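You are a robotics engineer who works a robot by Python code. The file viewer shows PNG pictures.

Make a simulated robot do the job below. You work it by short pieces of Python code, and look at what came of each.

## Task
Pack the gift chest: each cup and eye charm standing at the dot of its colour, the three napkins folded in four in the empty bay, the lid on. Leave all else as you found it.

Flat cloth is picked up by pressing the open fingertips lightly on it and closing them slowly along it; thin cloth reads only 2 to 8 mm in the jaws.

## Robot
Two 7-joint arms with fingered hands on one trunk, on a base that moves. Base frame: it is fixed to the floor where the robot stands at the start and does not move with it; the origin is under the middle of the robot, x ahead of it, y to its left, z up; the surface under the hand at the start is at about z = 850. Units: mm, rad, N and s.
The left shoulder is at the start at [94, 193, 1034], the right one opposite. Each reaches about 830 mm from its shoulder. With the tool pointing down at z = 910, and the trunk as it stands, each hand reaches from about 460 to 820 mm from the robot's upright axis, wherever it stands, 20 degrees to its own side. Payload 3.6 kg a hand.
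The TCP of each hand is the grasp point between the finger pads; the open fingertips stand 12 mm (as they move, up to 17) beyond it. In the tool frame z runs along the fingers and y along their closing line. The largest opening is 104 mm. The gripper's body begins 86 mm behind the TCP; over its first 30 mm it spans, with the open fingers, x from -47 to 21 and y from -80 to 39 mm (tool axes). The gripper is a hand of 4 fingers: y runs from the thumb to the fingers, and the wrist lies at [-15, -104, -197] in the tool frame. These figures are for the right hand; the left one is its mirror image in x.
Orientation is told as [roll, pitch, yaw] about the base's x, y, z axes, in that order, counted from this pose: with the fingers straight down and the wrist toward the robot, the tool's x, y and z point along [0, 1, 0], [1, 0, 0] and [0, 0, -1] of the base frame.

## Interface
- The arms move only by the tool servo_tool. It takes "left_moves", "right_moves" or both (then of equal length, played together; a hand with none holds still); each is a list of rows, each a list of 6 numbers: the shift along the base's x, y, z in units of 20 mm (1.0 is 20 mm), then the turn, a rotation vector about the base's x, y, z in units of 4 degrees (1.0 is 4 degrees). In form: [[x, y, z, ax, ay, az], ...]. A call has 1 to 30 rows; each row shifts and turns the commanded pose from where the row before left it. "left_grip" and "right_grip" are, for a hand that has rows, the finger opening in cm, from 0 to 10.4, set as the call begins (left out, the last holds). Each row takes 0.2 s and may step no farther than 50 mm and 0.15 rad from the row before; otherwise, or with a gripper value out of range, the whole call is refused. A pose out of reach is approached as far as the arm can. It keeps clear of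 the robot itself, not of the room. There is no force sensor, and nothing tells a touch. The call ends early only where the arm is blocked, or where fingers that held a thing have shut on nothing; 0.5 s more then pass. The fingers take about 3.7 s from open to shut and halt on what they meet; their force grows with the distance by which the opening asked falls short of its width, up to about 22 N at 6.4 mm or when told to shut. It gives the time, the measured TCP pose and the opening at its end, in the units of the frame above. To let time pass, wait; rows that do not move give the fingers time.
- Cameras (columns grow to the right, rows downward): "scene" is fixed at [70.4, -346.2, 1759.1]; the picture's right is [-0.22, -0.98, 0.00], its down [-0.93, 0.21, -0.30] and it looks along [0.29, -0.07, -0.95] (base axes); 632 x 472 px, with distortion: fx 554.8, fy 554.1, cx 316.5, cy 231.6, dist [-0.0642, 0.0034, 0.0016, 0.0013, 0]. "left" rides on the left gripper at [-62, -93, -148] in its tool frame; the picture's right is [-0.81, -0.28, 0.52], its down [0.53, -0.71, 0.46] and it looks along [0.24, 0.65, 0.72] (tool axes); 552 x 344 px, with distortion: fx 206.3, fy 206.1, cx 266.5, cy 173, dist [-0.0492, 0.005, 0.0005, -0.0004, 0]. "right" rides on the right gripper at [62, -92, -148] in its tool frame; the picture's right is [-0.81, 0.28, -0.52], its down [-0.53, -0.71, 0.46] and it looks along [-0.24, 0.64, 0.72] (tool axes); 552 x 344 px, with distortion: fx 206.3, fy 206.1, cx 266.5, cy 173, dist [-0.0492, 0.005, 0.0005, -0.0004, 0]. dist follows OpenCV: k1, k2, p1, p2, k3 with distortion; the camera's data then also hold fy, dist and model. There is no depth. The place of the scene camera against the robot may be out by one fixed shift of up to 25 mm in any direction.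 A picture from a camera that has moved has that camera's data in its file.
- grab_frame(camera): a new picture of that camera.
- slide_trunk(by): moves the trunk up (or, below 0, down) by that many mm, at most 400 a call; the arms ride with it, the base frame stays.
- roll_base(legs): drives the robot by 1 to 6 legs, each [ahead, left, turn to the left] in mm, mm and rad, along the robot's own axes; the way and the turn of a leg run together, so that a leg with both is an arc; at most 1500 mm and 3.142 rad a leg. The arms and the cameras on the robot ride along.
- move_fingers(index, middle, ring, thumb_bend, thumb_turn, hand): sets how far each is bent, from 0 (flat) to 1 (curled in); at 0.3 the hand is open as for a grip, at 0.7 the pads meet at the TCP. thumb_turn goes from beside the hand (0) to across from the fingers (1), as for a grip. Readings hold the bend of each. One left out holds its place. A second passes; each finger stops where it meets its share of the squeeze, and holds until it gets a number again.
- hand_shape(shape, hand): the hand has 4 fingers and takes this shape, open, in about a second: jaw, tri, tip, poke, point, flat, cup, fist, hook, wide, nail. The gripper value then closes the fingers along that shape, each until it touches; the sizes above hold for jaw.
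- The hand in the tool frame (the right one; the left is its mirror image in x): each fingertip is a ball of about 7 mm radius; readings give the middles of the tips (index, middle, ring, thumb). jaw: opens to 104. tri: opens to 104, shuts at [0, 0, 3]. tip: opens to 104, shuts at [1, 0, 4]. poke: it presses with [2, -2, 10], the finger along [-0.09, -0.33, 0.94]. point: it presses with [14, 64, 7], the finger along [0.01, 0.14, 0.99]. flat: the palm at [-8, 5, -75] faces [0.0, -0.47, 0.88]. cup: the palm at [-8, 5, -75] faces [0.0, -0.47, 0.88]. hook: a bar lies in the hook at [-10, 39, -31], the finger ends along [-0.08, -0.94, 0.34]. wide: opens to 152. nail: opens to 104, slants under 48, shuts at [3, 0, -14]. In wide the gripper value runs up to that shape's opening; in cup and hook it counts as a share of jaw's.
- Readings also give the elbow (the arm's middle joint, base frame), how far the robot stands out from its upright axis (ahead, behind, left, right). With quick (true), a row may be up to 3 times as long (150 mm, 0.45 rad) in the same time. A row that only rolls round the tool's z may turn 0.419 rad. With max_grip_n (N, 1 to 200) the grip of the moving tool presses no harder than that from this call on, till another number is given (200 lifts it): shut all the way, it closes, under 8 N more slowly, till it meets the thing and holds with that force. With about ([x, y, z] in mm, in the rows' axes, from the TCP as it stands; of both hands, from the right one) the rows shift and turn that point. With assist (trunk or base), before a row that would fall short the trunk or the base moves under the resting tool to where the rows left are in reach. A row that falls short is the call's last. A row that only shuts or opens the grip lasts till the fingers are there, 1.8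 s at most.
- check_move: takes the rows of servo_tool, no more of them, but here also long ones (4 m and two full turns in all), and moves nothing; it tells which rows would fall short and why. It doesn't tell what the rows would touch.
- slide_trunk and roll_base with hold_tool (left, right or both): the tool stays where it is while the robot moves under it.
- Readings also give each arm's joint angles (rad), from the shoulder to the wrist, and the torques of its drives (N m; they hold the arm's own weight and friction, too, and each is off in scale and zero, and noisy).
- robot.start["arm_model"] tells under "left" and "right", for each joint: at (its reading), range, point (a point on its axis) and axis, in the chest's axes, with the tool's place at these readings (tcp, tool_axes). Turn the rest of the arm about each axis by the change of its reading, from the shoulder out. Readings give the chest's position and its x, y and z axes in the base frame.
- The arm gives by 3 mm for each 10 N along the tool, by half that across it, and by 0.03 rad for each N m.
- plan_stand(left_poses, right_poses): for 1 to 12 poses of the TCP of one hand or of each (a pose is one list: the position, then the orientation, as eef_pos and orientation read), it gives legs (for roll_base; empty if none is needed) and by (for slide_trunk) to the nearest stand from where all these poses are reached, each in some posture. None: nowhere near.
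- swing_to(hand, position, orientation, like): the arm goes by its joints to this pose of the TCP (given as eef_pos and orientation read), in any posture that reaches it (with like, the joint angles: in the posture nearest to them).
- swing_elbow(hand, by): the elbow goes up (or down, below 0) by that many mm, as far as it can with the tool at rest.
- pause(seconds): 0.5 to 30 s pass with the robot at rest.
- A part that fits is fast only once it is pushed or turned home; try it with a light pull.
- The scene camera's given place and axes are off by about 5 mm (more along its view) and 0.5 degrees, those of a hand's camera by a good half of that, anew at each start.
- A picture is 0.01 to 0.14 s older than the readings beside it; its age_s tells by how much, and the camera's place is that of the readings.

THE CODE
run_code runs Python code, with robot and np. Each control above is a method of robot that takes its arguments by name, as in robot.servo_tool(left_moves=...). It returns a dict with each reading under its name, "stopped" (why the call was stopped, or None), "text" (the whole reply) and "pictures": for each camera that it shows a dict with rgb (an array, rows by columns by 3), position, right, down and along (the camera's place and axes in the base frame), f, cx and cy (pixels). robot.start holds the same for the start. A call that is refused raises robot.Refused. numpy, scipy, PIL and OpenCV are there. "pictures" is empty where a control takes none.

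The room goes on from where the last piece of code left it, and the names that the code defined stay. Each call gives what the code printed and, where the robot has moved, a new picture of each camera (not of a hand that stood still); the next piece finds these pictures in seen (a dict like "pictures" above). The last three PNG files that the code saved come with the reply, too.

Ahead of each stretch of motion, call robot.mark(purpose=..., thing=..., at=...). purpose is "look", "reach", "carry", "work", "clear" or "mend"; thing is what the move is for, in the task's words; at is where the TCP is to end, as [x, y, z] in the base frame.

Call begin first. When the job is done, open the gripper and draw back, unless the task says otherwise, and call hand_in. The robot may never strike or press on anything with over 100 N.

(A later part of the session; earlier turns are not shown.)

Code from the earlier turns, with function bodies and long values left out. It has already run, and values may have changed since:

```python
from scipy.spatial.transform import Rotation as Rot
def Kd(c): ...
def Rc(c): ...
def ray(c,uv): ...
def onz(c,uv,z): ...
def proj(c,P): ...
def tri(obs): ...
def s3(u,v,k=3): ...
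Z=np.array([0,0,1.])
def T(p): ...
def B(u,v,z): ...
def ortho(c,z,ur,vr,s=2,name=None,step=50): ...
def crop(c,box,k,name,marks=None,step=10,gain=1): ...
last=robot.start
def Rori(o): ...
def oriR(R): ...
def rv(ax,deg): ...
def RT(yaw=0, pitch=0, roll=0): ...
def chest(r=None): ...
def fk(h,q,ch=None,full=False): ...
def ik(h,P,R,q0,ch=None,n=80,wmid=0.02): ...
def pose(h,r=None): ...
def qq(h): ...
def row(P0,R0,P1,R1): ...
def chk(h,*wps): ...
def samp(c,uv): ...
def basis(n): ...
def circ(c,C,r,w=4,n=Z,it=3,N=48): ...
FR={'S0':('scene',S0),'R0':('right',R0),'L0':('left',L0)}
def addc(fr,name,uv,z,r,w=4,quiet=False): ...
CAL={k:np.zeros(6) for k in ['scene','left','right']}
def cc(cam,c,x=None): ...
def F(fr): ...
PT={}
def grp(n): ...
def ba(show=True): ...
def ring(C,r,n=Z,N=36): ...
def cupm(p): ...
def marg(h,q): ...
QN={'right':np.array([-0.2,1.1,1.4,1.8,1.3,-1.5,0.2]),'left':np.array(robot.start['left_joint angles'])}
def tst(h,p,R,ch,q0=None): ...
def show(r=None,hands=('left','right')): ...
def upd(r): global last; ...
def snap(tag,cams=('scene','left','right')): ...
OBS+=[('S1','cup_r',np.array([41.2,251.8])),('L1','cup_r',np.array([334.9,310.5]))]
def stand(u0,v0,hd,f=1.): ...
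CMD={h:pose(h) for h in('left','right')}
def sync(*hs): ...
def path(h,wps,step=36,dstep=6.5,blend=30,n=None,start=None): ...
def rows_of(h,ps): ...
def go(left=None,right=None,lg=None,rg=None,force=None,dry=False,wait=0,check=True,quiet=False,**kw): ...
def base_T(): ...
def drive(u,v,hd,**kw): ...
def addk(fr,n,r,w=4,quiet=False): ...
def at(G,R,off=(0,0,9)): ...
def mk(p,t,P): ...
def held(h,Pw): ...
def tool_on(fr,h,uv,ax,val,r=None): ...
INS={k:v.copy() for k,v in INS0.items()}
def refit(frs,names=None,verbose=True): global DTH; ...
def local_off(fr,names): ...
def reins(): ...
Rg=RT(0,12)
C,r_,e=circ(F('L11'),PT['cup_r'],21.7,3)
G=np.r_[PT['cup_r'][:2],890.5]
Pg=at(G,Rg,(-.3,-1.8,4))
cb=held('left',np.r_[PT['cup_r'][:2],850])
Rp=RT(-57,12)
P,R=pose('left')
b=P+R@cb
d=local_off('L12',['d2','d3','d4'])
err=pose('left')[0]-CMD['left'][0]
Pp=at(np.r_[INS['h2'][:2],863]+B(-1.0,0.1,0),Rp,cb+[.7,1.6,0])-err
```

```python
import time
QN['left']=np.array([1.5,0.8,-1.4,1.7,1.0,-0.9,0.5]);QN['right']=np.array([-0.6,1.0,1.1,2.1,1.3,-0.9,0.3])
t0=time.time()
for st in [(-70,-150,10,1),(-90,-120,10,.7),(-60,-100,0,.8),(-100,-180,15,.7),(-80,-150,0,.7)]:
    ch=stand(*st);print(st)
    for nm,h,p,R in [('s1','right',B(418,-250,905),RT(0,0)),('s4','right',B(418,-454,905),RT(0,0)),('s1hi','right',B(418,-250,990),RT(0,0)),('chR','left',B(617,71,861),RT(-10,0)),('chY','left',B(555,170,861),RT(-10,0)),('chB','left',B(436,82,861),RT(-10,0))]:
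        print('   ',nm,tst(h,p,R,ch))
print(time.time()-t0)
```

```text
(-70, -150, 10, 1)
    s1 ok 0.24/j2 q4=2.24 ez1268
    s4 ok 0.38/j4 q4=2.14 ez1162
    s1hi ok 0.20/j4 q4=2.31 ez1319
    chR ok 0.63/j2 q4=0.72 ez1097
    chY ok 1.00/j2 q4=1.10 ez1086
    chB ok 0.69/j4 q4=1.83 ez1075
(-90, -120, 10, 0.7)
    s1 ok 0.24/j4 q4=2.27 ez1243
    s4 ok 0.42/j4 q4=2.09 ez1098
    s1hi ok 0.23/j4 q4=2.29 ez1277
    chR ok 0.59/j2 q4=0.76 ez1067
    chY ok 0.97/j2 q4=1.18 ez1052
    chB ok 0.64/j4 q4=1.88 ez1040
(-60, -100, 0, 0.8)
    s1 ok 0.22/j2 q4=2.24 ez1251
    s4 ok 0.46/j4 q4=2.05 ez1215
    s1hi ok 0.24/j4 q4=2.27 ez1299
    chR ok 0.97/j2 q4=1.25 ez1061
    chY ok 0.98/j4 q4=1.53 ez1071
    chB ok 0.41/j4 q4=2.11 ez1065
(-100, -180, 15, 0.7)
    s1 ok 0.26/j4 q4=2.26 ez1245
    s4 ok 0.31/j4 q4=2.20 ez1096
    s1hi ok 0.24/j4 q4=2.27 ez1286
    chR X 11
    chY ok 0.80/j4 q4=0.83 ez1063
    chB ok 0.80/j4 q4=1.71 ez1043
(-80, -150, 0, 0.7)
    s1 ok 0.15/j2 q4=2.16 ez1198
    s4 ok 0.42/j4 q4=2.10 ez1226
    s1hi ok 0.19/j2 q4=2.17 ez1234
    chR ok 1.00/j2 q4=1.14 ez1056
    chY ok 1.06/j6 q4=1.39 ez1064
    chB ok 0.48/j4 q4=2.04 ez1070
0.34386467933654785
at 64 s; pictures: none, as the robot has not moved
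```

```python
ST=(-85,-110,5,1);chS=stand(*ST)
def spheres(h,P,R,pts):
    s=1 if h=='right' else -1
    L=[(P+R@[62*s,-92,-148],30),(P+R@[45*s,-98,-170],20),(pts[5],60),(P+R@[-15*s,-65,-145],42),(P+R@[-12*s,-20,-105],40),(P+R@[-12*s,15,-75],36)]
    for t in(.25,.5,.75): L.append((pts[5]+(pts[3]-pts[5])*t,62))
    L.append((pts[3],60));return L
def gap(A,Bq): return min(np.linalg.norm(a-b)-ra-rb for a,ra in A for b,rb in Bq)
def RfromL(RL,phi,sg=1):
    z=RL@np.array([np.cos(np.radians(phi)),np.sin(np.radians(phi)),0]);y=sg*RL[:,2];return np.stack([np.cross(y,z),y,z],1)
qs={}
for rl in(-25,-12,0,12,25):
    print(rl,tst('right',B(418,-250,905),RT(0,0,rl),chS),tst('right',B(418,-454,905),RT(0,0,rl),chS))
qR0=ik('right',B(418,-350,960),RT(0),QN['right'],chS)[0]
qL0=ik('left',B(520,120,880),RT(-30),QN['left'],chS)[0];print(np.round(qR0,2).tolist(),np.round(qL0,2).tolist())
def ang(Ra,Rb): return np.degrees(np.linalg.norm(Rot.from_matrix(Ra@Rb.T).as_rotvec()))
def ev(x,sg=1):
    D=B(*x[:3]);RL=RT(*x[3:6]);RR=RfromL(RL,x[6],sg)
    PL=D-RL@[0,0,7.5];PR=D-RR@[0,0,20]
    qL,e1,a1,pL=ik('left',PL,RL,qL0,chS,n=35);qR,e2,a2,pR=ik('right',PR,RR,qR0,chS,n=35)
    sL=spheres('left',PL,RL,pL);sR=spheres('right',PR,RR,pR);g=gap(sL,sR);zmin=min(p[2]-r for p,r in sL+sR if T(p)[0]+r>290)
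    mL=marg('left',qL)[0];mR=marg('right',qR)[0]
    c=np.linalg.norm(qL-qL0)+np.linalg.norm(qR-qR0)+.1*(e1+e2+a1+a2)+10*max(0,.3-mL)+10*max(0,.3-mR)+.05*max(0,25-g)+.05*max(0,950-zmin)
    return c,dict(qL=np.round(qL,2).tolist(),qR=np.round(qR,2).tolist(),g=round(g),zmin=round(zmin),mL=round(mL,2),mR=round(mR,2),zL=T(RL[:,2]).round(2).tolist(),zR=T(RR[:,2]).round(2).tolist(),eL=T(pL[3]).round().tolist(),eR=T(pR[3]).round().tolist())
rng=np.random.default_rng(0)
def search(phi0,sg,T_=12):
    lo=np.array([400,-300,990,-130,-30,-100,phi0-15]);hi=np.array([560,50,1150,40,100,100,phi0+15]);t0=time.time();pop=[]
    while time.time()-t0<T_*.4: x=rng.uniform(lo,hi);pop.append((ev(x,sg)[0],x))
    pop.sort(key=lambda a:a[0]);pop=pop[:4];k=0
    while time.time()-t0<T_:
        i=k%4;k+=1;x=np.clip(pop[i][1]+rng.normal(size=7)*(hi-lo)*rng.choice([.03,.1]),lo,hi);c=ev(x,sg)[0]
        if c<pop[i][0]: pop[i]=(c,x)
    pop.sort(key=lambda a:a[0])
    for c,x in pop[:2]: print(phi0,sg,round(c,2),x.round(),ev(x,sg)[1])
for phi0,sg in[(0,1),(180,1),(0,-1)]: search(phi0,sg,15)
```

```text
-25 ok 0.03/j2 q4=2.05 ez1233 ok 0.43/j4 q4=2.08 ez1274
-12 ok 0.15/j2 q4=2.12 ez1253 ok 0.47/j4 q4=2.04 ez1265
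0 ok 0.24/j2 q4=2.14 ez1269 ok 0.54/j4 q4=1.97 ez1250
12 ok 0.36/j2 q4=2.14 ez1261 ok 0.64/j4 q4=1.87 ez1234
25 ok 0.33/j1 q4=2.09 ez1243 ok 0.77/j4 q4=1.74 ez1216
[-0.4, 2.03, 0.48, 2.17, 0.87, -0.82, 1.41] [1.4, 0.68, -1.02, 1.35, 1.16, -0.96, -0.1]
0 1 2.43 [ 542. -269. 1127.  -35.   32.  -19.  -15.] {'qL': [1.67, 0.07, -1.0, 1.32, 0.97, -0.74, 0.4], 'qR': [-0.33, 2.15, 0.73, 1.78, 1.81, -0.76, 2.54], 'g': 73, 'zmin': 1067, 'mL': np.float64(0.47), 'mR': np.float64(0.41), 'zL': [0.23, -0.56, -0.8], 'zR': [0.49, 0.78, -0.4], 'eL': [261.0, 113.0, 1127.0], 'eR': [159.0, -530.0, 1334.0]}
0 1 2.45 [ 530. -300. 1140.  -34.   39.  -27.  -15.] {'qL': [1.61, 0.04, -0.99, 1.32, 1.03, -0.58, 0.35], 'qR': [-0.2, 2.14, 0.67, 1.88, 1.62, -0.88, 2.69], 'g': 73, 'zmin': 1050, 'mL': np.float64(0.44), 'mR': np.float64(0.32), 'zL': [0.22, -0.69, -0.69], 'zR': [0.55, 0.67, -0.49], 'eL': [256.0, 104.0, 1110.0], 'eR': [140.0, -536.0, 1346.0]}
180 1 1.99 [ 452. -300. 1053. -105.  -27.   90.  177.] {'qL': [1.62, 0.12, -1.52, 1.81, 0.13, -0.8, -0.81], 'qR': [-0.2, 1.97, 0.58, 2.13, 1.2, -0.77, 1.58], 'g': 54, 'zmin': 1010, 'mL': np.float64(0.52), 'mR': np.float64(0.38), 'zL': [0.97, -0.26, 0.0], 'zR': [0.11, 0.39, -0.91], 'eL': [250.0, 124.0, 1099.0], 'eR': [118.0, -565.0, 1308.0]}
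180 1 2.03 [ 458. -253. 1047. -105.  -21.   88.  195.] {'qL': [1.56, 0.27, -1.47, 1.9, 0.11, -0.72, -0.75], 'qR': [-0.34, 1.99, 0.64, 2.13, 1.1, -0.58, 1.77], 'g': 50, 'zmin': 997, 'mL': np.float64(0.62), 'mR': np.float64(0.39), 'zL': [0.97, -0.24, -0.03], 'zR': [0.11, 0.57, -0.81], 'eL': [235.0, 170.0, 1084.0], 'eR': [133.0, -561.0, 1298.0]}
0 -1 1.75 [ 459. -120. 1139.  -41.   11.  -60.   -2.] {'qL': [1.54, 0.29, -0.65, 1.2, 1.89, -1.29, 0.11], 'qR': [-0.35, 2.26, 0.83, 2.14, 0.72, -0.29, 1.15], 'g': 54, 'zmin': 1038, 'mL': np.float64(0.7), 'mR': np.float64(0.3), 'zL': [-0.49, -0.72, -0.5], 'zR': [0.43, 0.3, -0.85], 'eL': [235.0, 188.0, 1098.0], 'eR': [177.0, -505.0, 1352.0]}
0 -1 1.77 [ 455. -166. 1051.  -38.   14.  -63.   -1.] {'qL': [1.34, 0.21, -0.66, 1.19, 1.85, -1.15, -0.05], 'qR': [-0.5, 2.14, 0.74, 2.18, 0.37, -0.27, 1.21], 'g': 54, 'zmin': 995, 'mL': np.float64(0.61), 'mR': np.float64(0.33), 'zL': [-0.47, -0.77, -0.44], 'zR': [0.44, 0.23, -0.87], 'eL': [214.0, 160.0, 1042.0], 'eR': [176.0, -531.0, 1306.0]}
at 64 s; pictures: none, as the robot has not moved
```

```python
def search(phi0,sg,T_,lo,hi):
    lo=np.array(lo,float);hi=np.array(hi,float);t0=time.time();pop=[]
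    while time.time()-t0<T_*.3: x=rng.uniform(lo,hi);pop.append((ev(x,sg)[0],x))
    pop.sort(key=lambda a:a[0]);pop=pop[:3];k=0
    while time.time()-t0<T_:
        i=k%3;k+=1;x=np.clip(pop[i][1]+rng.normal(size=7)*(hi-lo)*rng.choice([.03,.1]),lo,hi);c=ev(x,sg)[0]
        if c<pop[i][0]: pop[i]=(c,x)
    pop.sort(key=lambda a:a[0])
    for c,x in pop[:2]: print(round(c,2),x.round(),ev(x,sg)[1])
for ST in[(-90,-60,0,1),(-90,-110,8,1)]:
    chS=stand(*ST);print(ST)
    for rl in(0,15): print(rl,tst('right',B(418,-250,905),RT(0,0,rl),chS),tst('right',B(418,-454,905),RT(0,0,rl),chS))
    print(tst('left',B(617,71,861),RT(-20),chS),tst('left',B(436,82,861),RT(-20),chS),tst('left',B(457,178,861),RT(-20),chS))
    qR0=ik('right',B(418,-350,960),RT(0,0,10),QN['right'],chS)[0];qL0=ik('left',B(520,120,880),RT(-25),QN['left'],chS)[0];print(np.round(qR0,2).tolist(),np.round(qL0,2).tolist())
    search(0,1,15,[420,-220,990,-90,-10,-80,-15],[530,-80,1060,40,80,40,15])
```

```text
(-90, -60, 0, 1)
0 ok 0.25/j2 q4=2.06 ez1271 ok 0.62/j2 q4=1.79 ez1266
15 ok 0.38/j1 q4=2.03 ez1260 ok 0.57/j1 q4=1.65 ez1240
ok 0.73/j2 q4=0.83 ez1092 ok 0.63/j4 q4=1.88 ez1076 ok 0.77/j4 q4=1.74 ez1099
[-0.39, 2.01, 0.43, 1.98, 1.14, -0.5, 1.11] [1.38, 0.74, -1.06, 1.49, 0.99, -0.97, 0.24]
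2.34 [ 446. -187.  999.  -37.    9.  -14.  -15.] {'qL': [1.55, 0.27, -1.12, 1.66, 0.9, -1.1, 0.65], 'qR': [-0.59, 2.18, 0.65, 1.92, 2.16, -0.46, 2.37], 'g': 73, 'zmin': 973, 'mL': np.float64(0.68), 'mR': np.float64(0.39), 'zL': [-0.02, -0.29, -0.96], 'zR': [0.39, 0.88, -0.27], 'eL': [256.0, 195.0, 1092.0], 'eR': [147.0, -496.0, 1294.0]}
2.37 [ 483. -140. 1023.  -40.    8.   -3.  -14.] {'qL': [1.66, 0.32, -1.12, 1.6, 0.95, -1.17, 0.48], 'qR': [-0.7, 2.26, 0.74, 1.88, 2.26, -0.24, 2.34], 'g': 73, 'zmin': 979, 'mL': np.float64(0.72), 'mR': np.float64(0.3), 'zL': [0.07, -0.14, -0.99], 'zR': [0.45, 0.89, -0.09], 'eL': [264.0, 208.0, 1123.0], 'eR': [174.0, -478.0, 1285.0]}
(-90, -110, 8, 1)
0 ok 0.30/j2 q4=2.16 ez1271 ok 0.54/j4 q4=1.98 ez1213
15 ok 0.37/j4 q4=2.14 ez1258 ok 0.67/j4 q4=1.85 ez1153
ok 0.34/j4 q4=0.38 ez1117 ok 0.76/j4 q4=1.75 ez1073 ok 0.95/j4 q4=1.56 ez1089
[-0.22, 1.83, 0.3, 2.14, 0.97, -0.68, 1.27] [1.43, 0.59, -1.04, 1.3, 1.08, -0.97, 0.0]
2.4 [ 472. -215.  990.  -38.    8.  -16.  -15.] {'qL': [1.58, 0.1, -1.12, 1.38, 1.06, -1.03, 0.4], 'qR': [-0.51, 2.09, 0.54, 1.92, 2.08, -0.46, 2.5], 'g': 73, 'zmin': 967, 'mL': np.float64(0.5), 'mR': np.float64(0.47), 'zL': [-0.06, -0.3, -0.95], 'zR': [0.39, 0.87, -0.3], 'eL': [233.0, 139.0, 1098.0], 'eR': [183.0, -529.0, 1292.0]}
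2.52 [ 481. -157. 1033.  -36.   12.   -7.  -15.] {'qL': [1.64, 0.25, -1.11, 1.59, 0.95, -1.1, 0.47], 'qR': [-0.48, 2.2, 0.54, 1.97, 2.08, -0.26, 2.52], 'g': 73, 'zmin': 995, 'mL': np.float64(0.65), 'mR': np.float64(0.36), 'zL': [0.1, -0.22, -0.97], 'zR': [0.38, 0.91, -0.16], 'eL': [228.0, 184.0, 1116.0], 'eR': [200.0, -506.0, 1314.0]}
at 64 s; pictures: none, as the robot has not moved
```

```python
Rg=RT(-28,1.2);Pg=at(np.r_[PT['ch_blu'][:2],857],Rg,(0,-.8,3.5))
mk('reach','blue eye charm',Pg)
drive(-90,-65,1)
go(left=[(Pg+B(-10,-10,110),Rg),(Pg+Z*32,Rg,28)],lg=76,step=40,blend=25)
show();snap('14')
for k in['red','yel','grn','blu']:
    try: addk('L14','ch_'+k,16.6,5)
    except Exception as e: print(k,'not seen')
def tipsW(h): P,R=pose(h);return P+np.array(last[h+'_fingertips'])@R.T
print(T(tipsW('left')))
p=PT['ch_blu']
crop(FR['L14'][1],(230,150,380,300),7,'a.png',proj(F('L14'),np.r_[ring(p,16.6),ring(np.r_[p[:2],857],28),ring(np.r_[p[:2],850],28)]),gain=1.3)
```

```text
base (array([-89.3, -61.8]), np.float64(0.7108713128193971)) None
left T [436.5  81.4 892.8] err [-0.7  0.2  0.3] [0.1 0.1 0. ] w 78.0 t 68.1
t 68.1 stopped None
left T [436.5  81.4 892.8] rpyT [  0.   -1.1 -28. ] w 78.0 tri q [1.66, 0.927, -1.545, 1.887, 0.913, -0.836, 0.656] elbT [ 164.3  363.1 1143. ]
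   bend [0.41, 0.41, 0.95, 0.39, 0.99] tips [[-9.7, 45.0, 3.7], [7.7, 44.9, 3.5], [25.2, -7.8, -54.3], [0.4, -46.8, 3.8]]
right T [ 190.6 -530.5 1020. ] rpyT [ 0.2 -4.9 -2.7] w 46.2 tri q [-0.733, 0.787, 1.414, 2.299, 1.443, -1.138, 0.009] elbT [-206. -501. 1126.]
   bend [0.51, 0.52, 0.95, 0.53, 1.0] tips [[9.6, 30.3, 4.1], [-8.5, 30.1, 4.2], [-25.1, -6.7, -54.9], [-0.6, -32.4, 3.2]]
L14 ch_red [ 1.2 -2.8  0. ] 14.07 0.62
L14 ch_yel [-1.4 -0.3  0. ] 15.53 0.24
L14 ch_grn [-0.4 -0.5  0. ] 16.41 0.08
L14 ch_blu [-0.4 -0.6  0. ] 16.5 0.06
[[471.7  51.7 890. ]
 [479.8  67.1 890.2]
 [440.5 107.8 946.9]
 [395.4 103.7 888.1]]
at 68 s; pictures: scene, right, left, a.png
```

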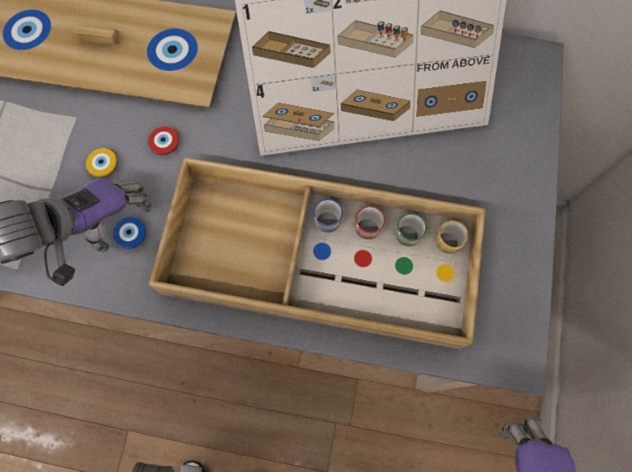

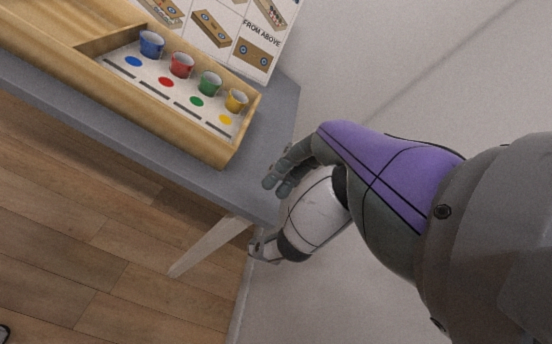

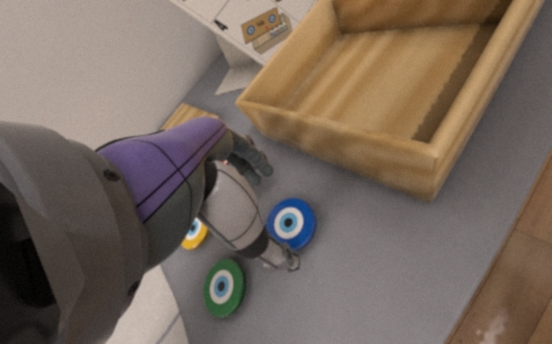

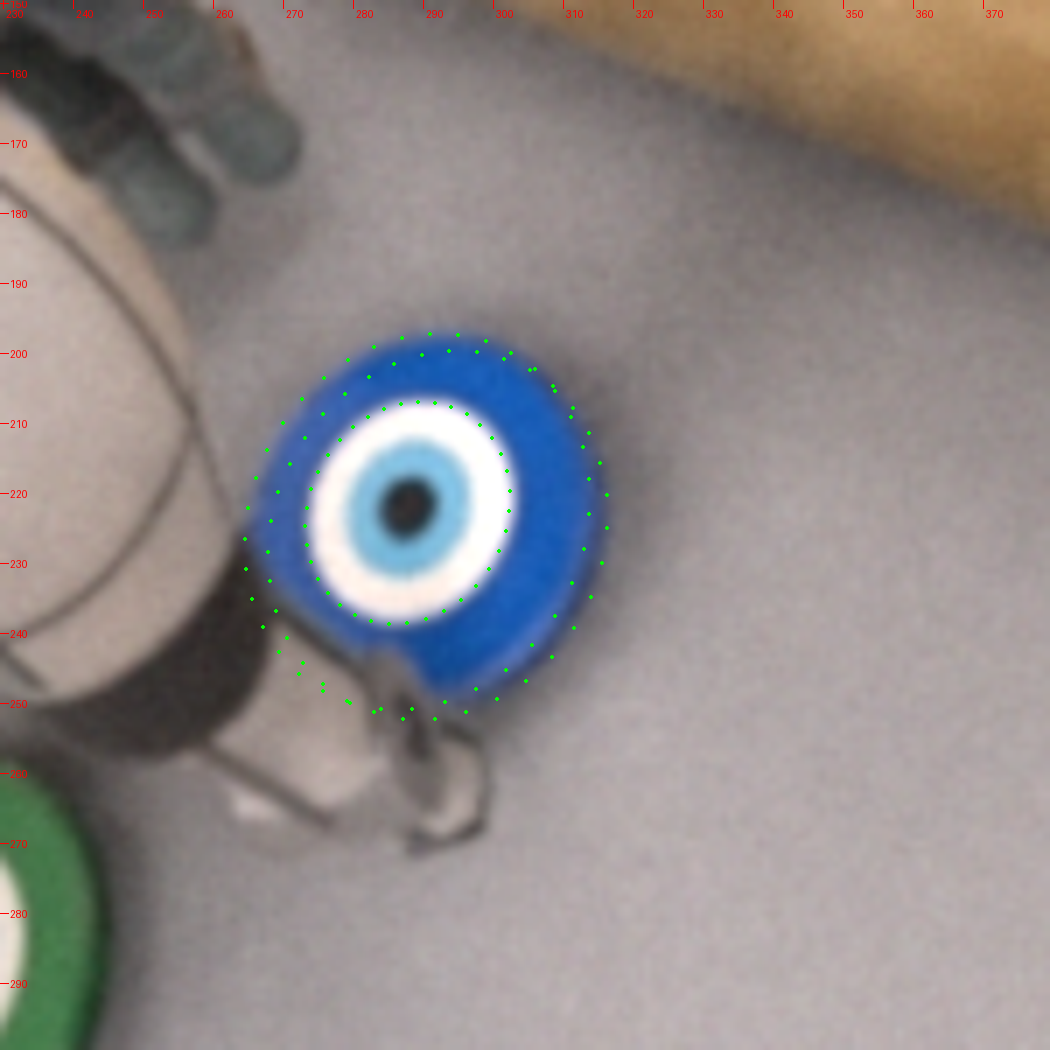

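```python
OBS[:]=[o for o in OBS if not(o[0]=='L14' and o[1] in('ch_yel','ch_red'))]
ba(False);reins();refit(['S14'],['d1','d2','d3','d4'],False);print([(n,T(PT[n])) for n in('ch_red','ch_yel','ch_grn','ch_blu')])
Pg=at(np.r_[PT['ch_blu'][:2],856],Rg,(0,-.8,3.5))
go(left=[(Pg,Rg)],step=14)
print(T(tipsW('left')))
go(left=[],lg=0,force=9)
print(T(tipsW('left')));show(hands=['left'])
snap('15',('left',))
crop(FR['L15'][1],(220,140,370,290),7,'a.png',proj(F('L15'),np.r_[ring(p,16.6),tipsW('left')]),gain=1.3)
```

```text
chest yaw 0.18 {'h1': [513.9, -249.5], 'h2': [514.1, -317.5], 'h3': [514.2, -385.5], 's1': [417.8, -249.8], 's4': [418.4, -454.1], 'c': [456.7, -248.3]}
[('ch_red', array([617.1,  71.2, 857.9])), ('ch_yel', array([554.6, 169.7, 857.8])), ('ch_grn', array([456.9, 178.7, 857.8])), ('ch_blu', array([436.2,  81.7, 857.9]))]
left T [435.6  81.3 861.6] err [-1.2 -0.1  2.1] [0.2 0.1 0. ] w 77.7 t 69.4
[[470.9  51.6 858.7]
 [478.9  67.  858.9]
 [439.8 107.6 915.8]
 [394.6 103.6 857. ]]
left T [435.2  81.5 862. ] err [-1.6  0.1  2.5] [0.2 0.1 0. ] w 47.1 t 71.5
[[454.4  61.9 858. ]
 [463.2  76.  858.8]
 [439.7 107.2 922.8]
 [402.1  98.6 858.4]]
t 71.5 stopped None
left T [435.2  81.5 862. ] rpyT [  0.  -1. -28.] w 47.1 tri q [1.595, 0.906, -1.553, 1.841, 0.848, -0.787, 0.67] elbT [ 163.5  357.3 1128. ]
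   bend [0.55, 0.54, 0.99, 0.49, 1.0] tips [[-8.3, 26.0, 4.4], [8.3, 27.2, 3.7], [24.8, -7.1, -60.9], [-0.4, -37.4, 3.0]]
at 71 s; pictures: scene, left, a.png
```

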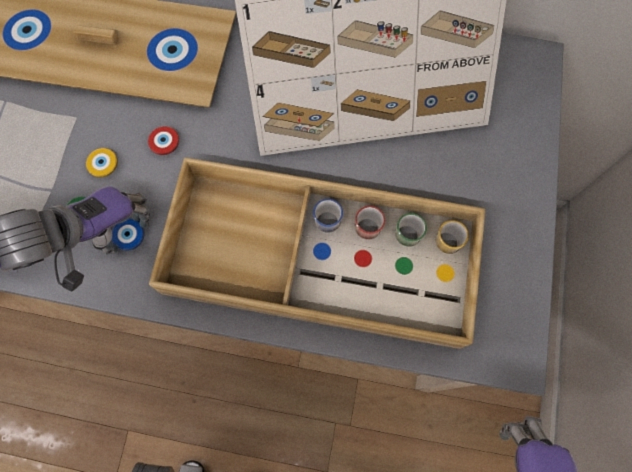

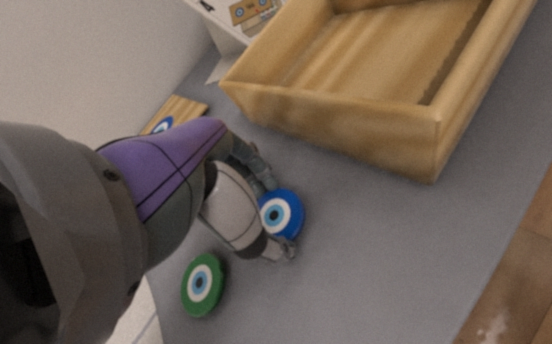

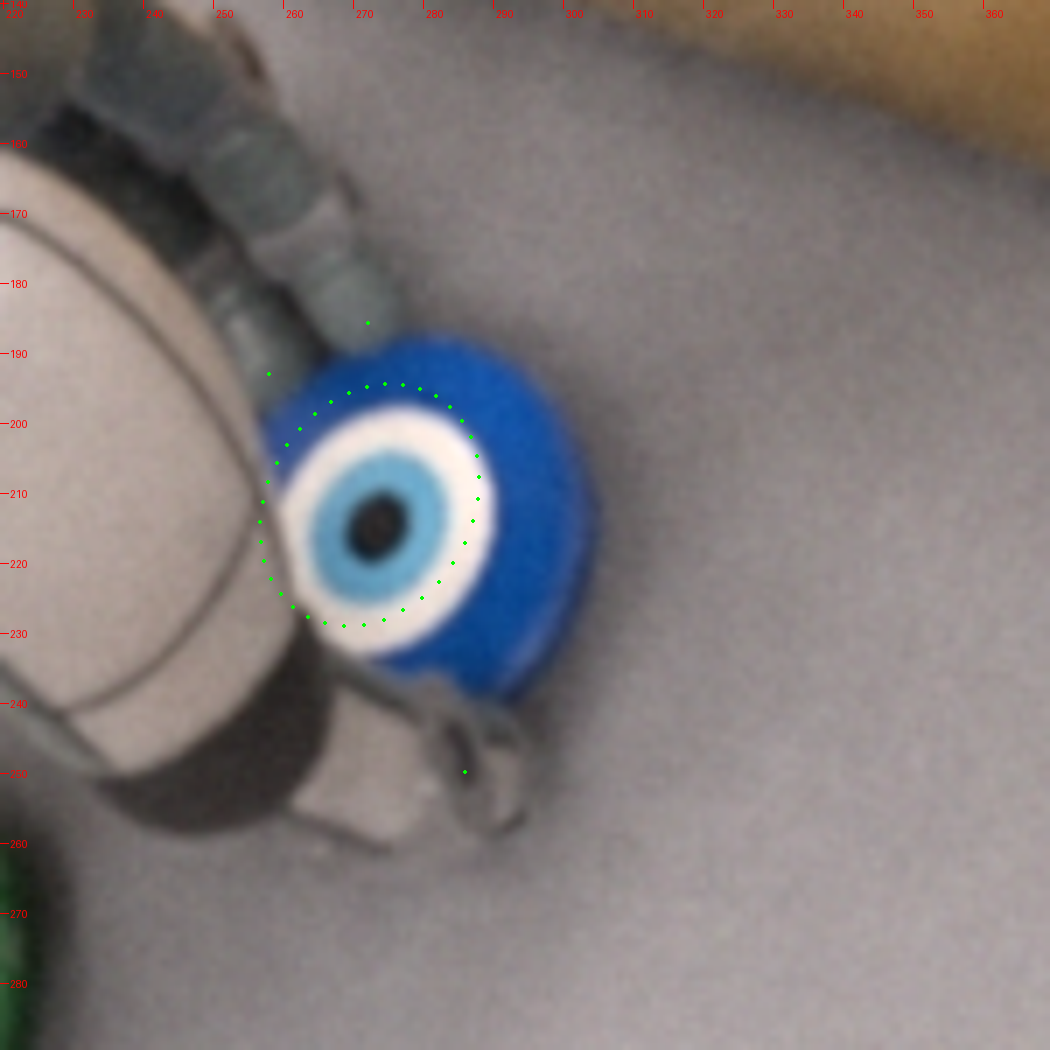

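```python
mk('carry','blue eye charm',B(470,-130,1000))
go(left=[(Pg+Z*14,Rg,8),(Pg+Z*60,Rg,25)],blend=0)
show(hands=['left']);snap('16',('left','scene'))
crop(FR['L16'][1],(220,140,370,290),7,'a.png',proj(F('L16'),tipsW('left')),gain=1.3)
```

```text
STOPPED time_s: 72.6
left_eef_pos: [432.1, -98.4, 906.1]
left_orientation: [0.0, -0.023, -0.897]
left_gripper_width: 26.0
left_shape: tri
left_bend: [0.61, 0.61, 0.96, 0.58, 1.0]
left_fingertips: [[-8.8, 18.6, 3.6], [8.1, 17.7, 3.9], [24.7, -7.4, -56.2], [0.0, -24.4, 2.5]]
left_joint angles: [1.663, 0.937, -1.511, 1.908, 0.934, -0.869, 0.644]
left_joint torques: [12.93, 1.9, 6.63, 1.57, -0.12, 0.41, -0.06]
left_elbow: [294.0, 270.0, 1145.0]
right_eef_pos: [-36.0, -562.6, 1020.1]
right_orientation: [0.004, -0.085, -0.455]
right_gripper_width: 46.2
right_shape: tri
right_bend: [0.51, 0.52, 0.95, 0.53, 1
Traceback (most recent call last):
  File "code31", line 3, in <module>
    go(left=[(Pg+Z*14,Rg,8),(Pg+Z*60,Rg,25)],blend=0)
    ~~^^^^^^^^^^^^^^^^^^^^^^^^^^^^^^^^^^^^^^^^^^^^^^^
  File "code11", line 48, in go
    if r['stopped']: print('STOPPED',r['text'][:600]);sync(*W);raise RuntimeError('stopped')
                                                               ^^^^^^^^^^^^^^^^^^^^^^^^^^^^^
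RuntimeError: stopped
at 73 s; pictures: scene, left
```

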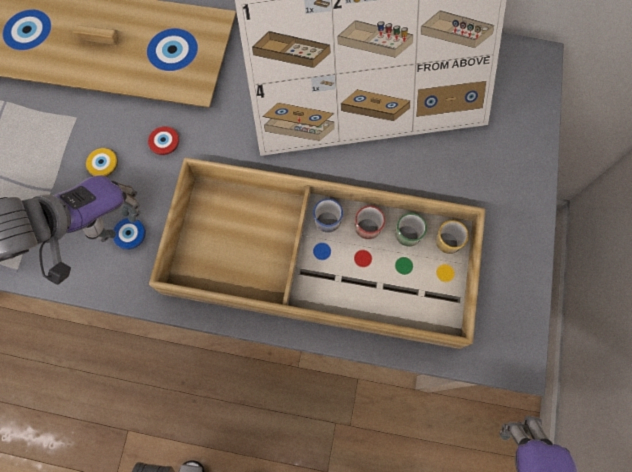

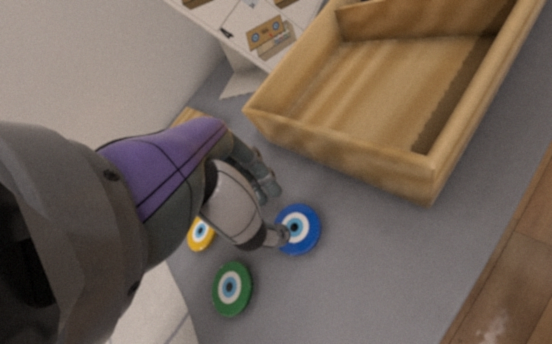

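```python
snap('16',('left','scene'))
def findch(fr,p,w=8):
    C,r_,e=circ(F(fr),p,16.5,w,it=5);print(fr,'charm',T(C),round(r_,2),round(e,2));return C
CHM={k:PT['ch_'+k].copy() for k in['red','yel','grn','blu']}
CHM['blu']=findch('S16',CHM['blu']);findch('L16',CHM['blu'])
mk('mend','blue eye charm',CHM['blu'])
upd(robot.hand_shape(shape='nail',hand='left'));show(hands=['left'])
Rg=RT(-28,0)
go(left=[(at(np.r_[CHM['blu'][:2],880],Rg,(-2,0,0)),Rg)],lg=64,step=12,wait=3,force=5)
show(hands=['left']);print(T(tipsW('left')));snap('17',('left','scene'))
crop(FR['L17'][1],(220,140,370,290),7,'a.png',proj(F('L17'),tipsW('left')),gain=1.3)
crop(FR['S17'][1],(70,170,170,270),10,'b.png',proj(F('S17'),tipsW('left')),gain=1.3)
```

```text
S16 charm [434.7  82.1 857.9] 16.31 0.16
L16 charm [434.2  81.9 857.9] 16.44 0.12
t 74.1 stopped None
left T [435.8  81.5 905.9] rpyT [ -0.   -1.2 -28. ] w 93.4 nail q [1.665, 0.935, -1.511, 1.906, 0.935, -0.869, 0.642] elbT [ 162.6  364.6 1145. ]
   bend [0.33, 0.92, 0.95, 0.35, 0.98] tips [[-1.7, 53.0, 3.7], [9.1, -5.4, -45.4], [24.7, -7.4, -56.2], [-0.7, -56.2, 1.6]]
left T [435.6  83.8 879.7] err [-0.  -0.1 -0.3] [-0.1  0.1  0. ] w 63.5 t 75.8
t 75.8 stopped None
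left T [435.6  83.8 879.7] rpyT [ -0.2   0.  -28. ] w 63.5 nail q [1.621, 0.916, -1.524, 1.857, 0.916, -0.836, 0.63] elbT [ 163.7  359.6 1135. ]
   bend [0.47, 0.93, 0.95, 0.38, 1.0] tips [[-0.4, 40.0, -2.1], [9.1, -4.0, -47.2], [25.3, -6.9, -55.6], [0.9, -39.8, -2.7]]
[[470.8  64.7 881.8]
 [436.5  93.8 926.9]
 [441.5 109.5 935.2]
 [400.9 103.3 882.4]]
at 76 s; pictures: scene, left, a.png, b.png
```

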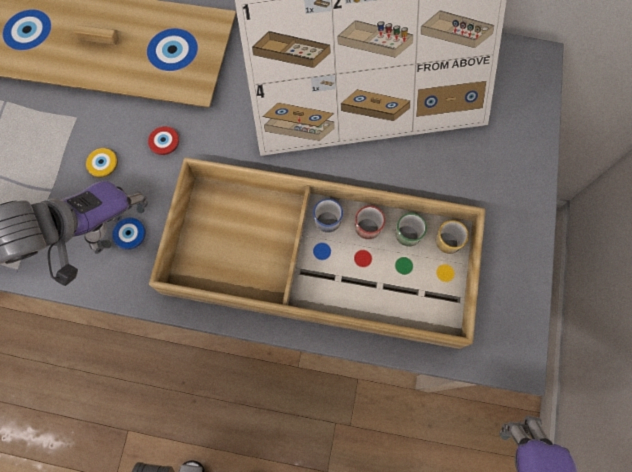

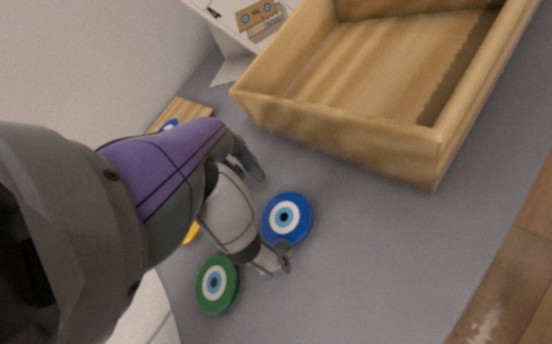

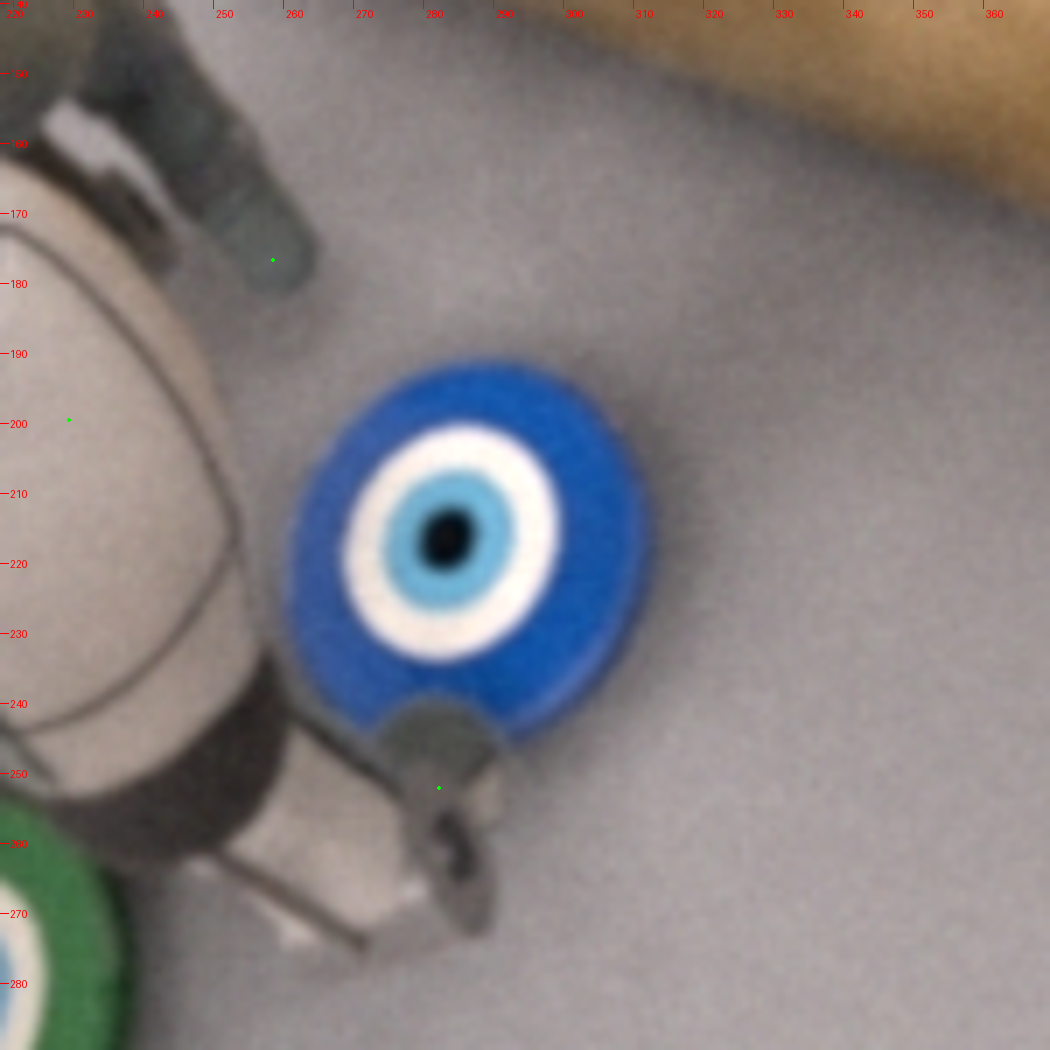

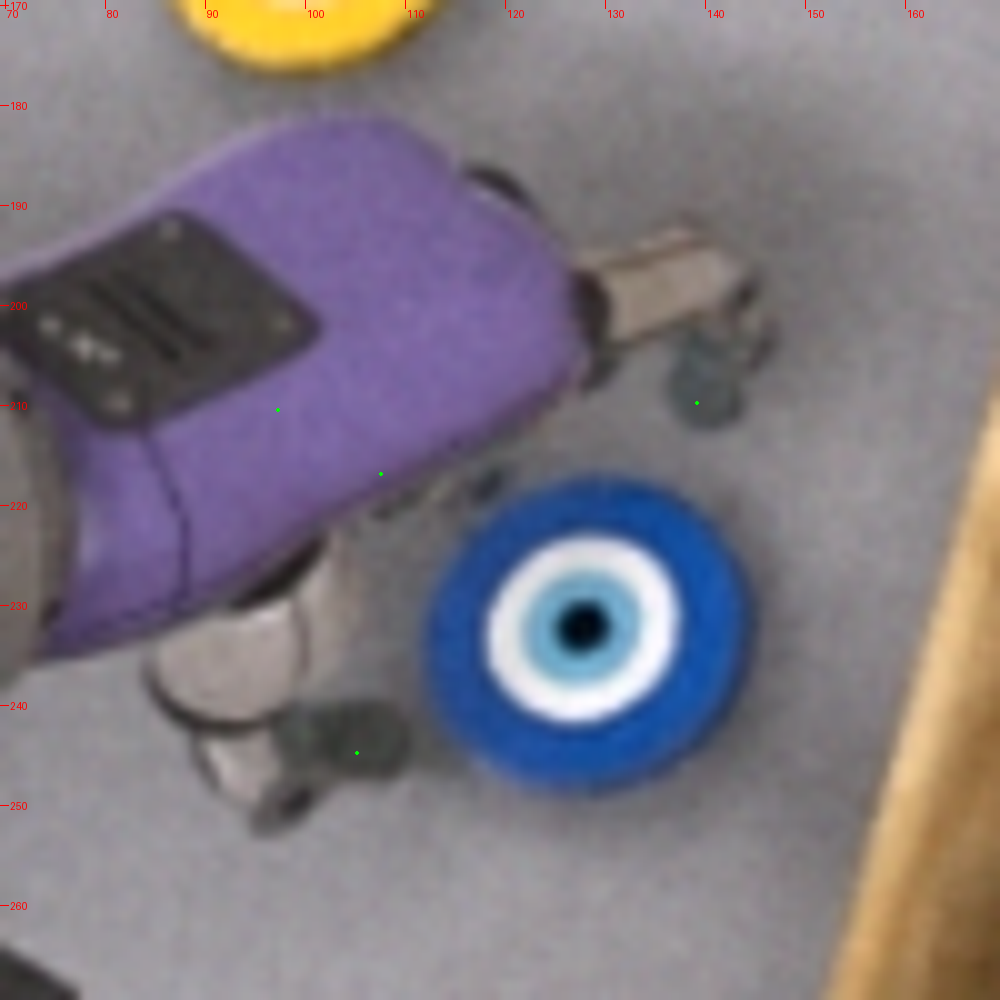

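```python
Pg=at(np.r_[(CHM['blu']+B(-.2,0,0))[:2],852.5],Rg,(-.2,0,0))
go(left=[(Pg,Rg)],step=10)
print(T(tipsW('left'))[[0,3]])
go(left=[(Pg-Z*1.5,Rg)],lg=0,force=5,n=3,wait=4)
print(T(tipsW('left'))[[0,3]]);show(hands=['left'])
snap('18',('left','scene'))
crop(FR['L18'][1],(220,140,370,290),7,'a.png',proj(F('L18'),tipsW('left')),gain=1.3)
crop(FR['S18'][1],(70,170,170,270),10,'b.png',proj(F('S18'),tipsW('left')),gain=1.3)
```

```text
left T [435.   81.9 856.2] err [ 0.4 -0.4  3.7] [-0.   0.2  0. ] w 63.7 t 76.9
[[468.8  63.3 857.8]
 [400.4 100.8 859. ]]
STOPPED time_s: 78.7
left_eef_pos: [431.8, -97.2, 851.1]
left_orientation: [-0.003, 0.0, -0.897]
left_gripper_width: 30.6
left_shape: nail
left_bend: [0.71, 0.93, 0.95, 0.49, 1.0]
left_fingertips: [[-1.6, 21.3, -14.1], [9.1, -4.0, -47.2], [25.0, -7.7, -56.0], [-1.7, -23.9, -14.3]]
left_joint angles: [1.56, 0.892, -1.531, 1.815, 0.853, -0.791, 0.644]
left_joint torques: [12.82, 2.59, 6.25, 1.92, -0.17, 0.39, 0.03]
left_elbow: [291.0, 261.0, 1120.0]
right_eef_pos: [-35.9, -562.6, 1020.0]
right_orientation: [0.004, -0.085, -0.455]
right_gripper_width: 46.2
right_shape: tri
right_bend: [0.51, 0.52, 0.95, 
Traceback (most recent call last):
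  File "code33", line 5, in <module>
    go(left=[(Pg-Z*1.5,Rg)],lg=0,force=5,n=3,wait=4)
    ~~^^^^^^^^^^^^^^^^^^^^^^^^^^^^^^^^^^^^^^^^^^^^^^
  File "code11", line 48, in go
    if r['stopped']: print('STOPPED',r['text'][:600]);sync(*W);raise RuntimeError('stopped')
                                                               ^^^^^^^^^^^^^^^^^^^^^^^^^^^^^
RuntimeError: stopped
at 79 s; pictures: scene, left
```

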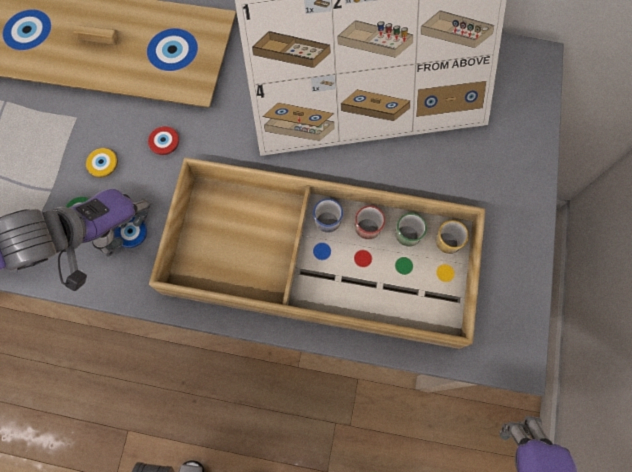

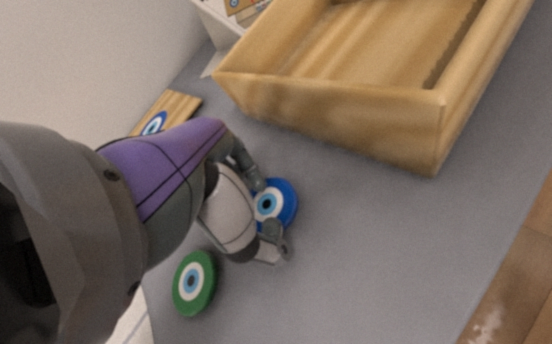

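```python
P=CMD['left'][0]
go(left=[(P+Z*18,Rg)],step=12)
go(left=[],lg=60,wait=1)
show(hands=['left']);print(T(tipsW('left'))[[0,3]]);snap('19',('left','scene'))
CHM['blu']=findch('S19',CHM['blu']+B(3,-3,0));c2=findch('L19',CHM['blu'])
crop(FR['L19'][1],(220,140,370,290),7,'a.png',proj(F('L19'),tipsW('left')),gain=1.3)
crop(FR['S19'][1],(70,170,170,270),10,'b.png',proj(F('S19'),tipsW('left')),gain=1.3)
```

```text
left T [434.8  82.2 869.6] err [-0.1 -0.   0.5] [-0.1  0.1  0. ] w 0.0 t 80.5
left T [434.7  82.1 869.1] err [-0.1 -0.2  0. ] [-0.1  0.1  0. ] w 59.8 t 81.6
t 81.6 stopped None
left T [434.7  82.1 869.1] rpyT [ -0.2   0.  -28. ] w 59.8 nail q [1.588, 0.906, -1.515, 1.845, 0.888, -0.827, 0.635] elbT [ 163.1  358.3 1128. ]
   bend [0.51, 0.93, 0.95, 0.38, 1.0] tips [[-0.6, 38.3, -5.2], [8.2, -4.3, -47.4], [24.7, -6.9, -55.0], [1.3, -38.0, -6.4]]
[[468.3  63.6 874.3]
 [401.8 101.1 875.5]]
S19 charm [438.3  79.7 857.9] 16.29 0.15
L19 charm [437.7  79.7 857.9] 16.48 0.07
at 82 s; pictures: scene, left, a.png, b.png
```

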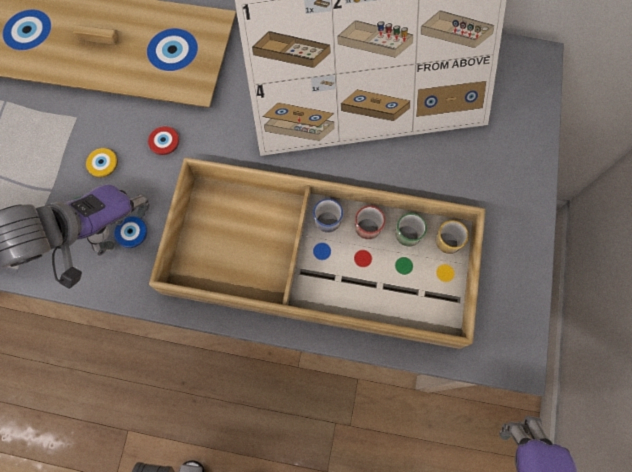

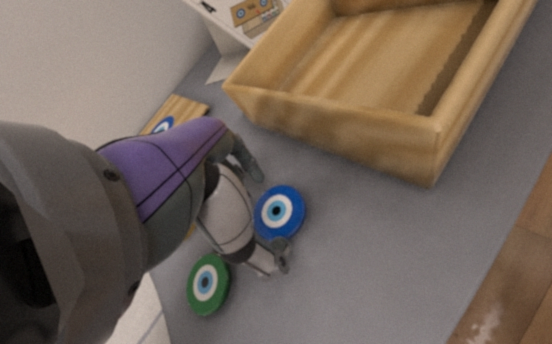

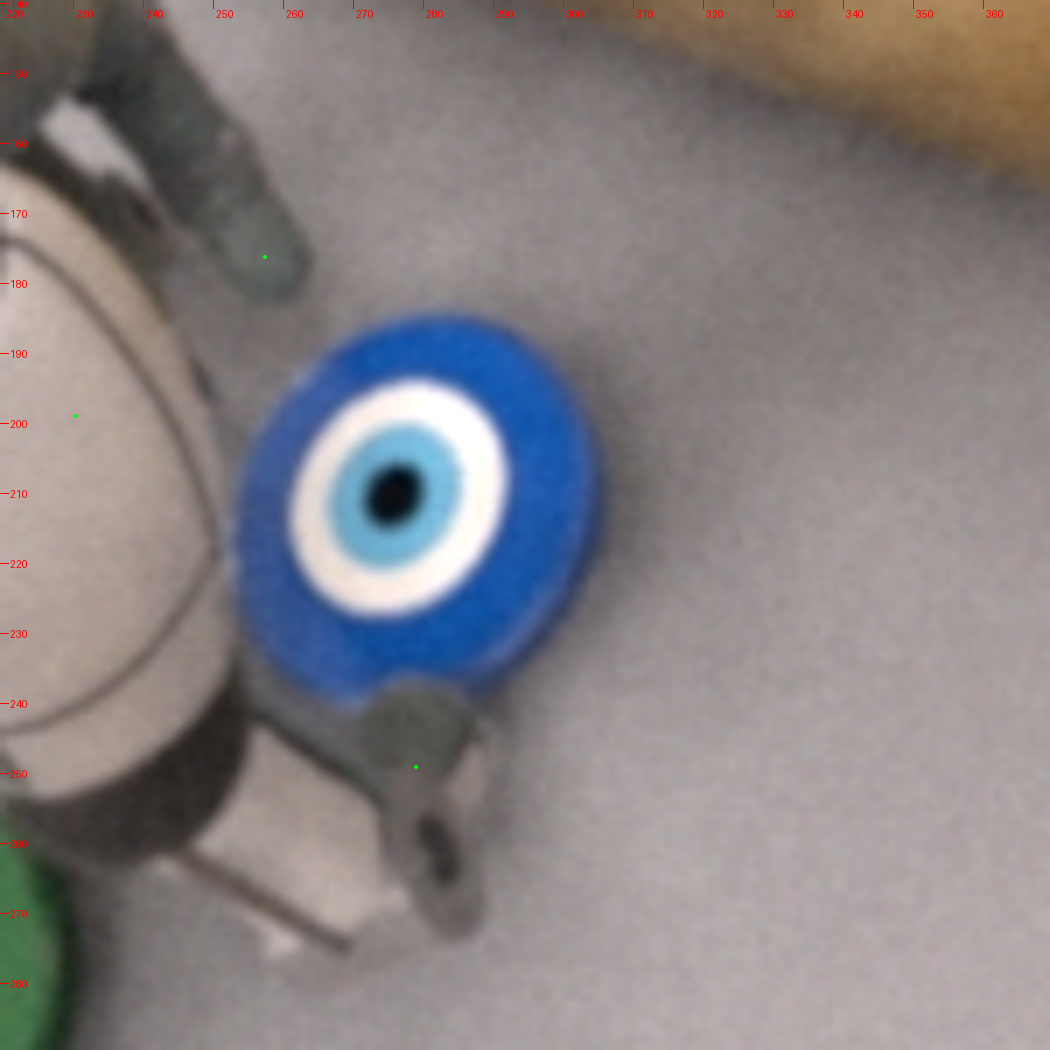

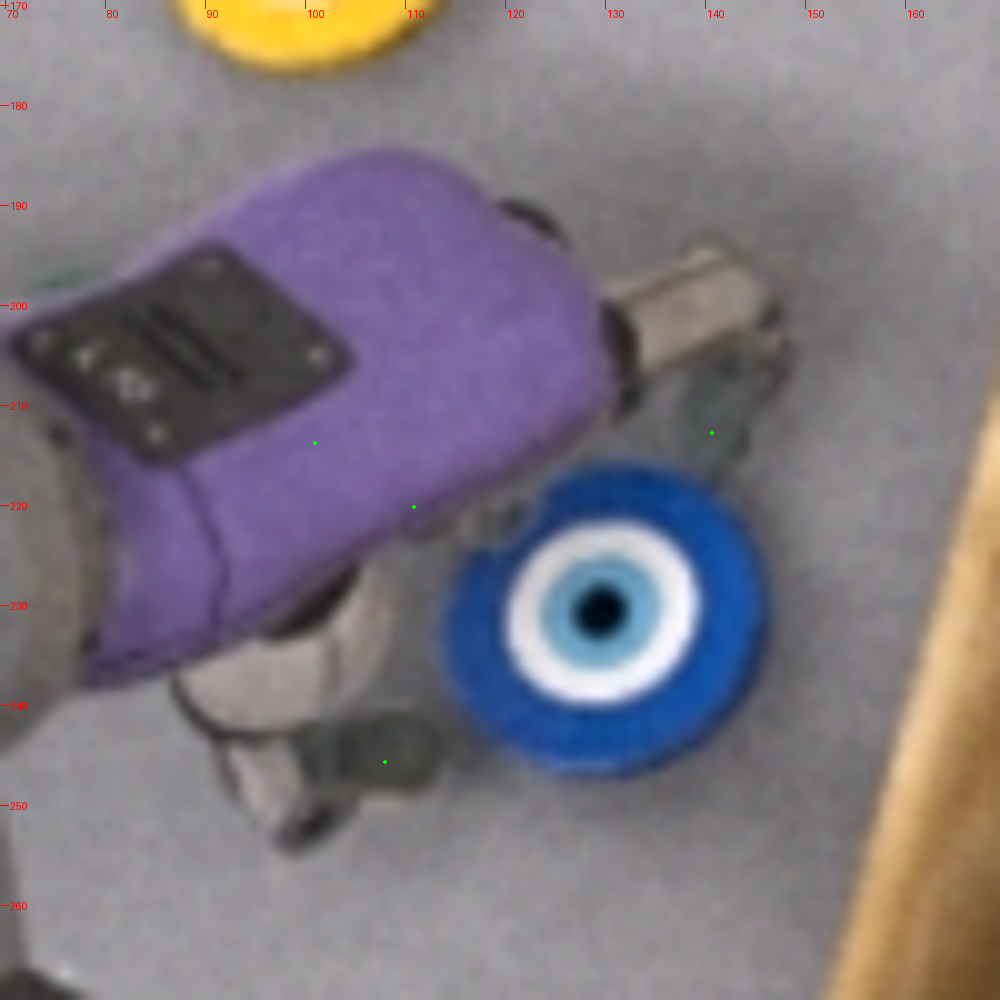

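```python
CHM['blu']=(CHM['blu']+c2)/2
Pg=at(np.r_[CHM['blu'][:2],851.3],Rg,(.2,0,0))
def tp(h='left'): print('   tips',T(tipsW(h))[[0,3]].round(1).tolist(),np.array(last[h+'_fingertips'])[[0,3]].tolist())
go(left=[(Pg,Rg)],step=9);tp()
go(left=[(Pg-Z*3,Rg)],lg=56.3,force=6,n=1);tp()
go(left=[(Pg-Z*5.8,Rg)],lg=52.8,n=1);tp()
snap('20',('left','scene'))
crop(FR['L20'][1],(220,140,370,290),7,'a.png',proj(F('L20'),tipsW('left')),gain=1.3)
crop(FR['S20'][1],(70,170,170,270),10,'b.png',proj(F('S20'),tipsW('left')),gain=1.3)
```

```text
left T [437.9  79.8 853.6] err [0.1 0.3 2.3] [-0.   0.2  0. ] w 60.0 t 82.7
   tips [[471.5, 61.3, 858.7], [404.5, 98.1, 859.7]] [[-0.6, 38.3, -5.2], [0.5, -38.1, -6.0]]
left T [438.3  79.4 852.2] err [ 0.4 -0.1  3.9] [-0.   0.2  0. ] w 58.9 t 83.4
   tips [[466.3, 64.3, 857.9], [407.7, 95.5, 859.3]] [[-0.2, 31.8, -5.8], [-0.2, -34.6, -7.0]]
left T [438.8  78.8 850.4] err [ 0.9 -0.7  4.9] [-0.1  0.1  0. ] w 56.1 t 84.1
   tips [[467.3, 63.8, 858.7], [408.0, 95.2, 859.8]] [[0.1, 32.2, -8.3], [0.0, -34.9, -9.4]]
at 84 s; pictures: scene, left, a.png, b.png
```

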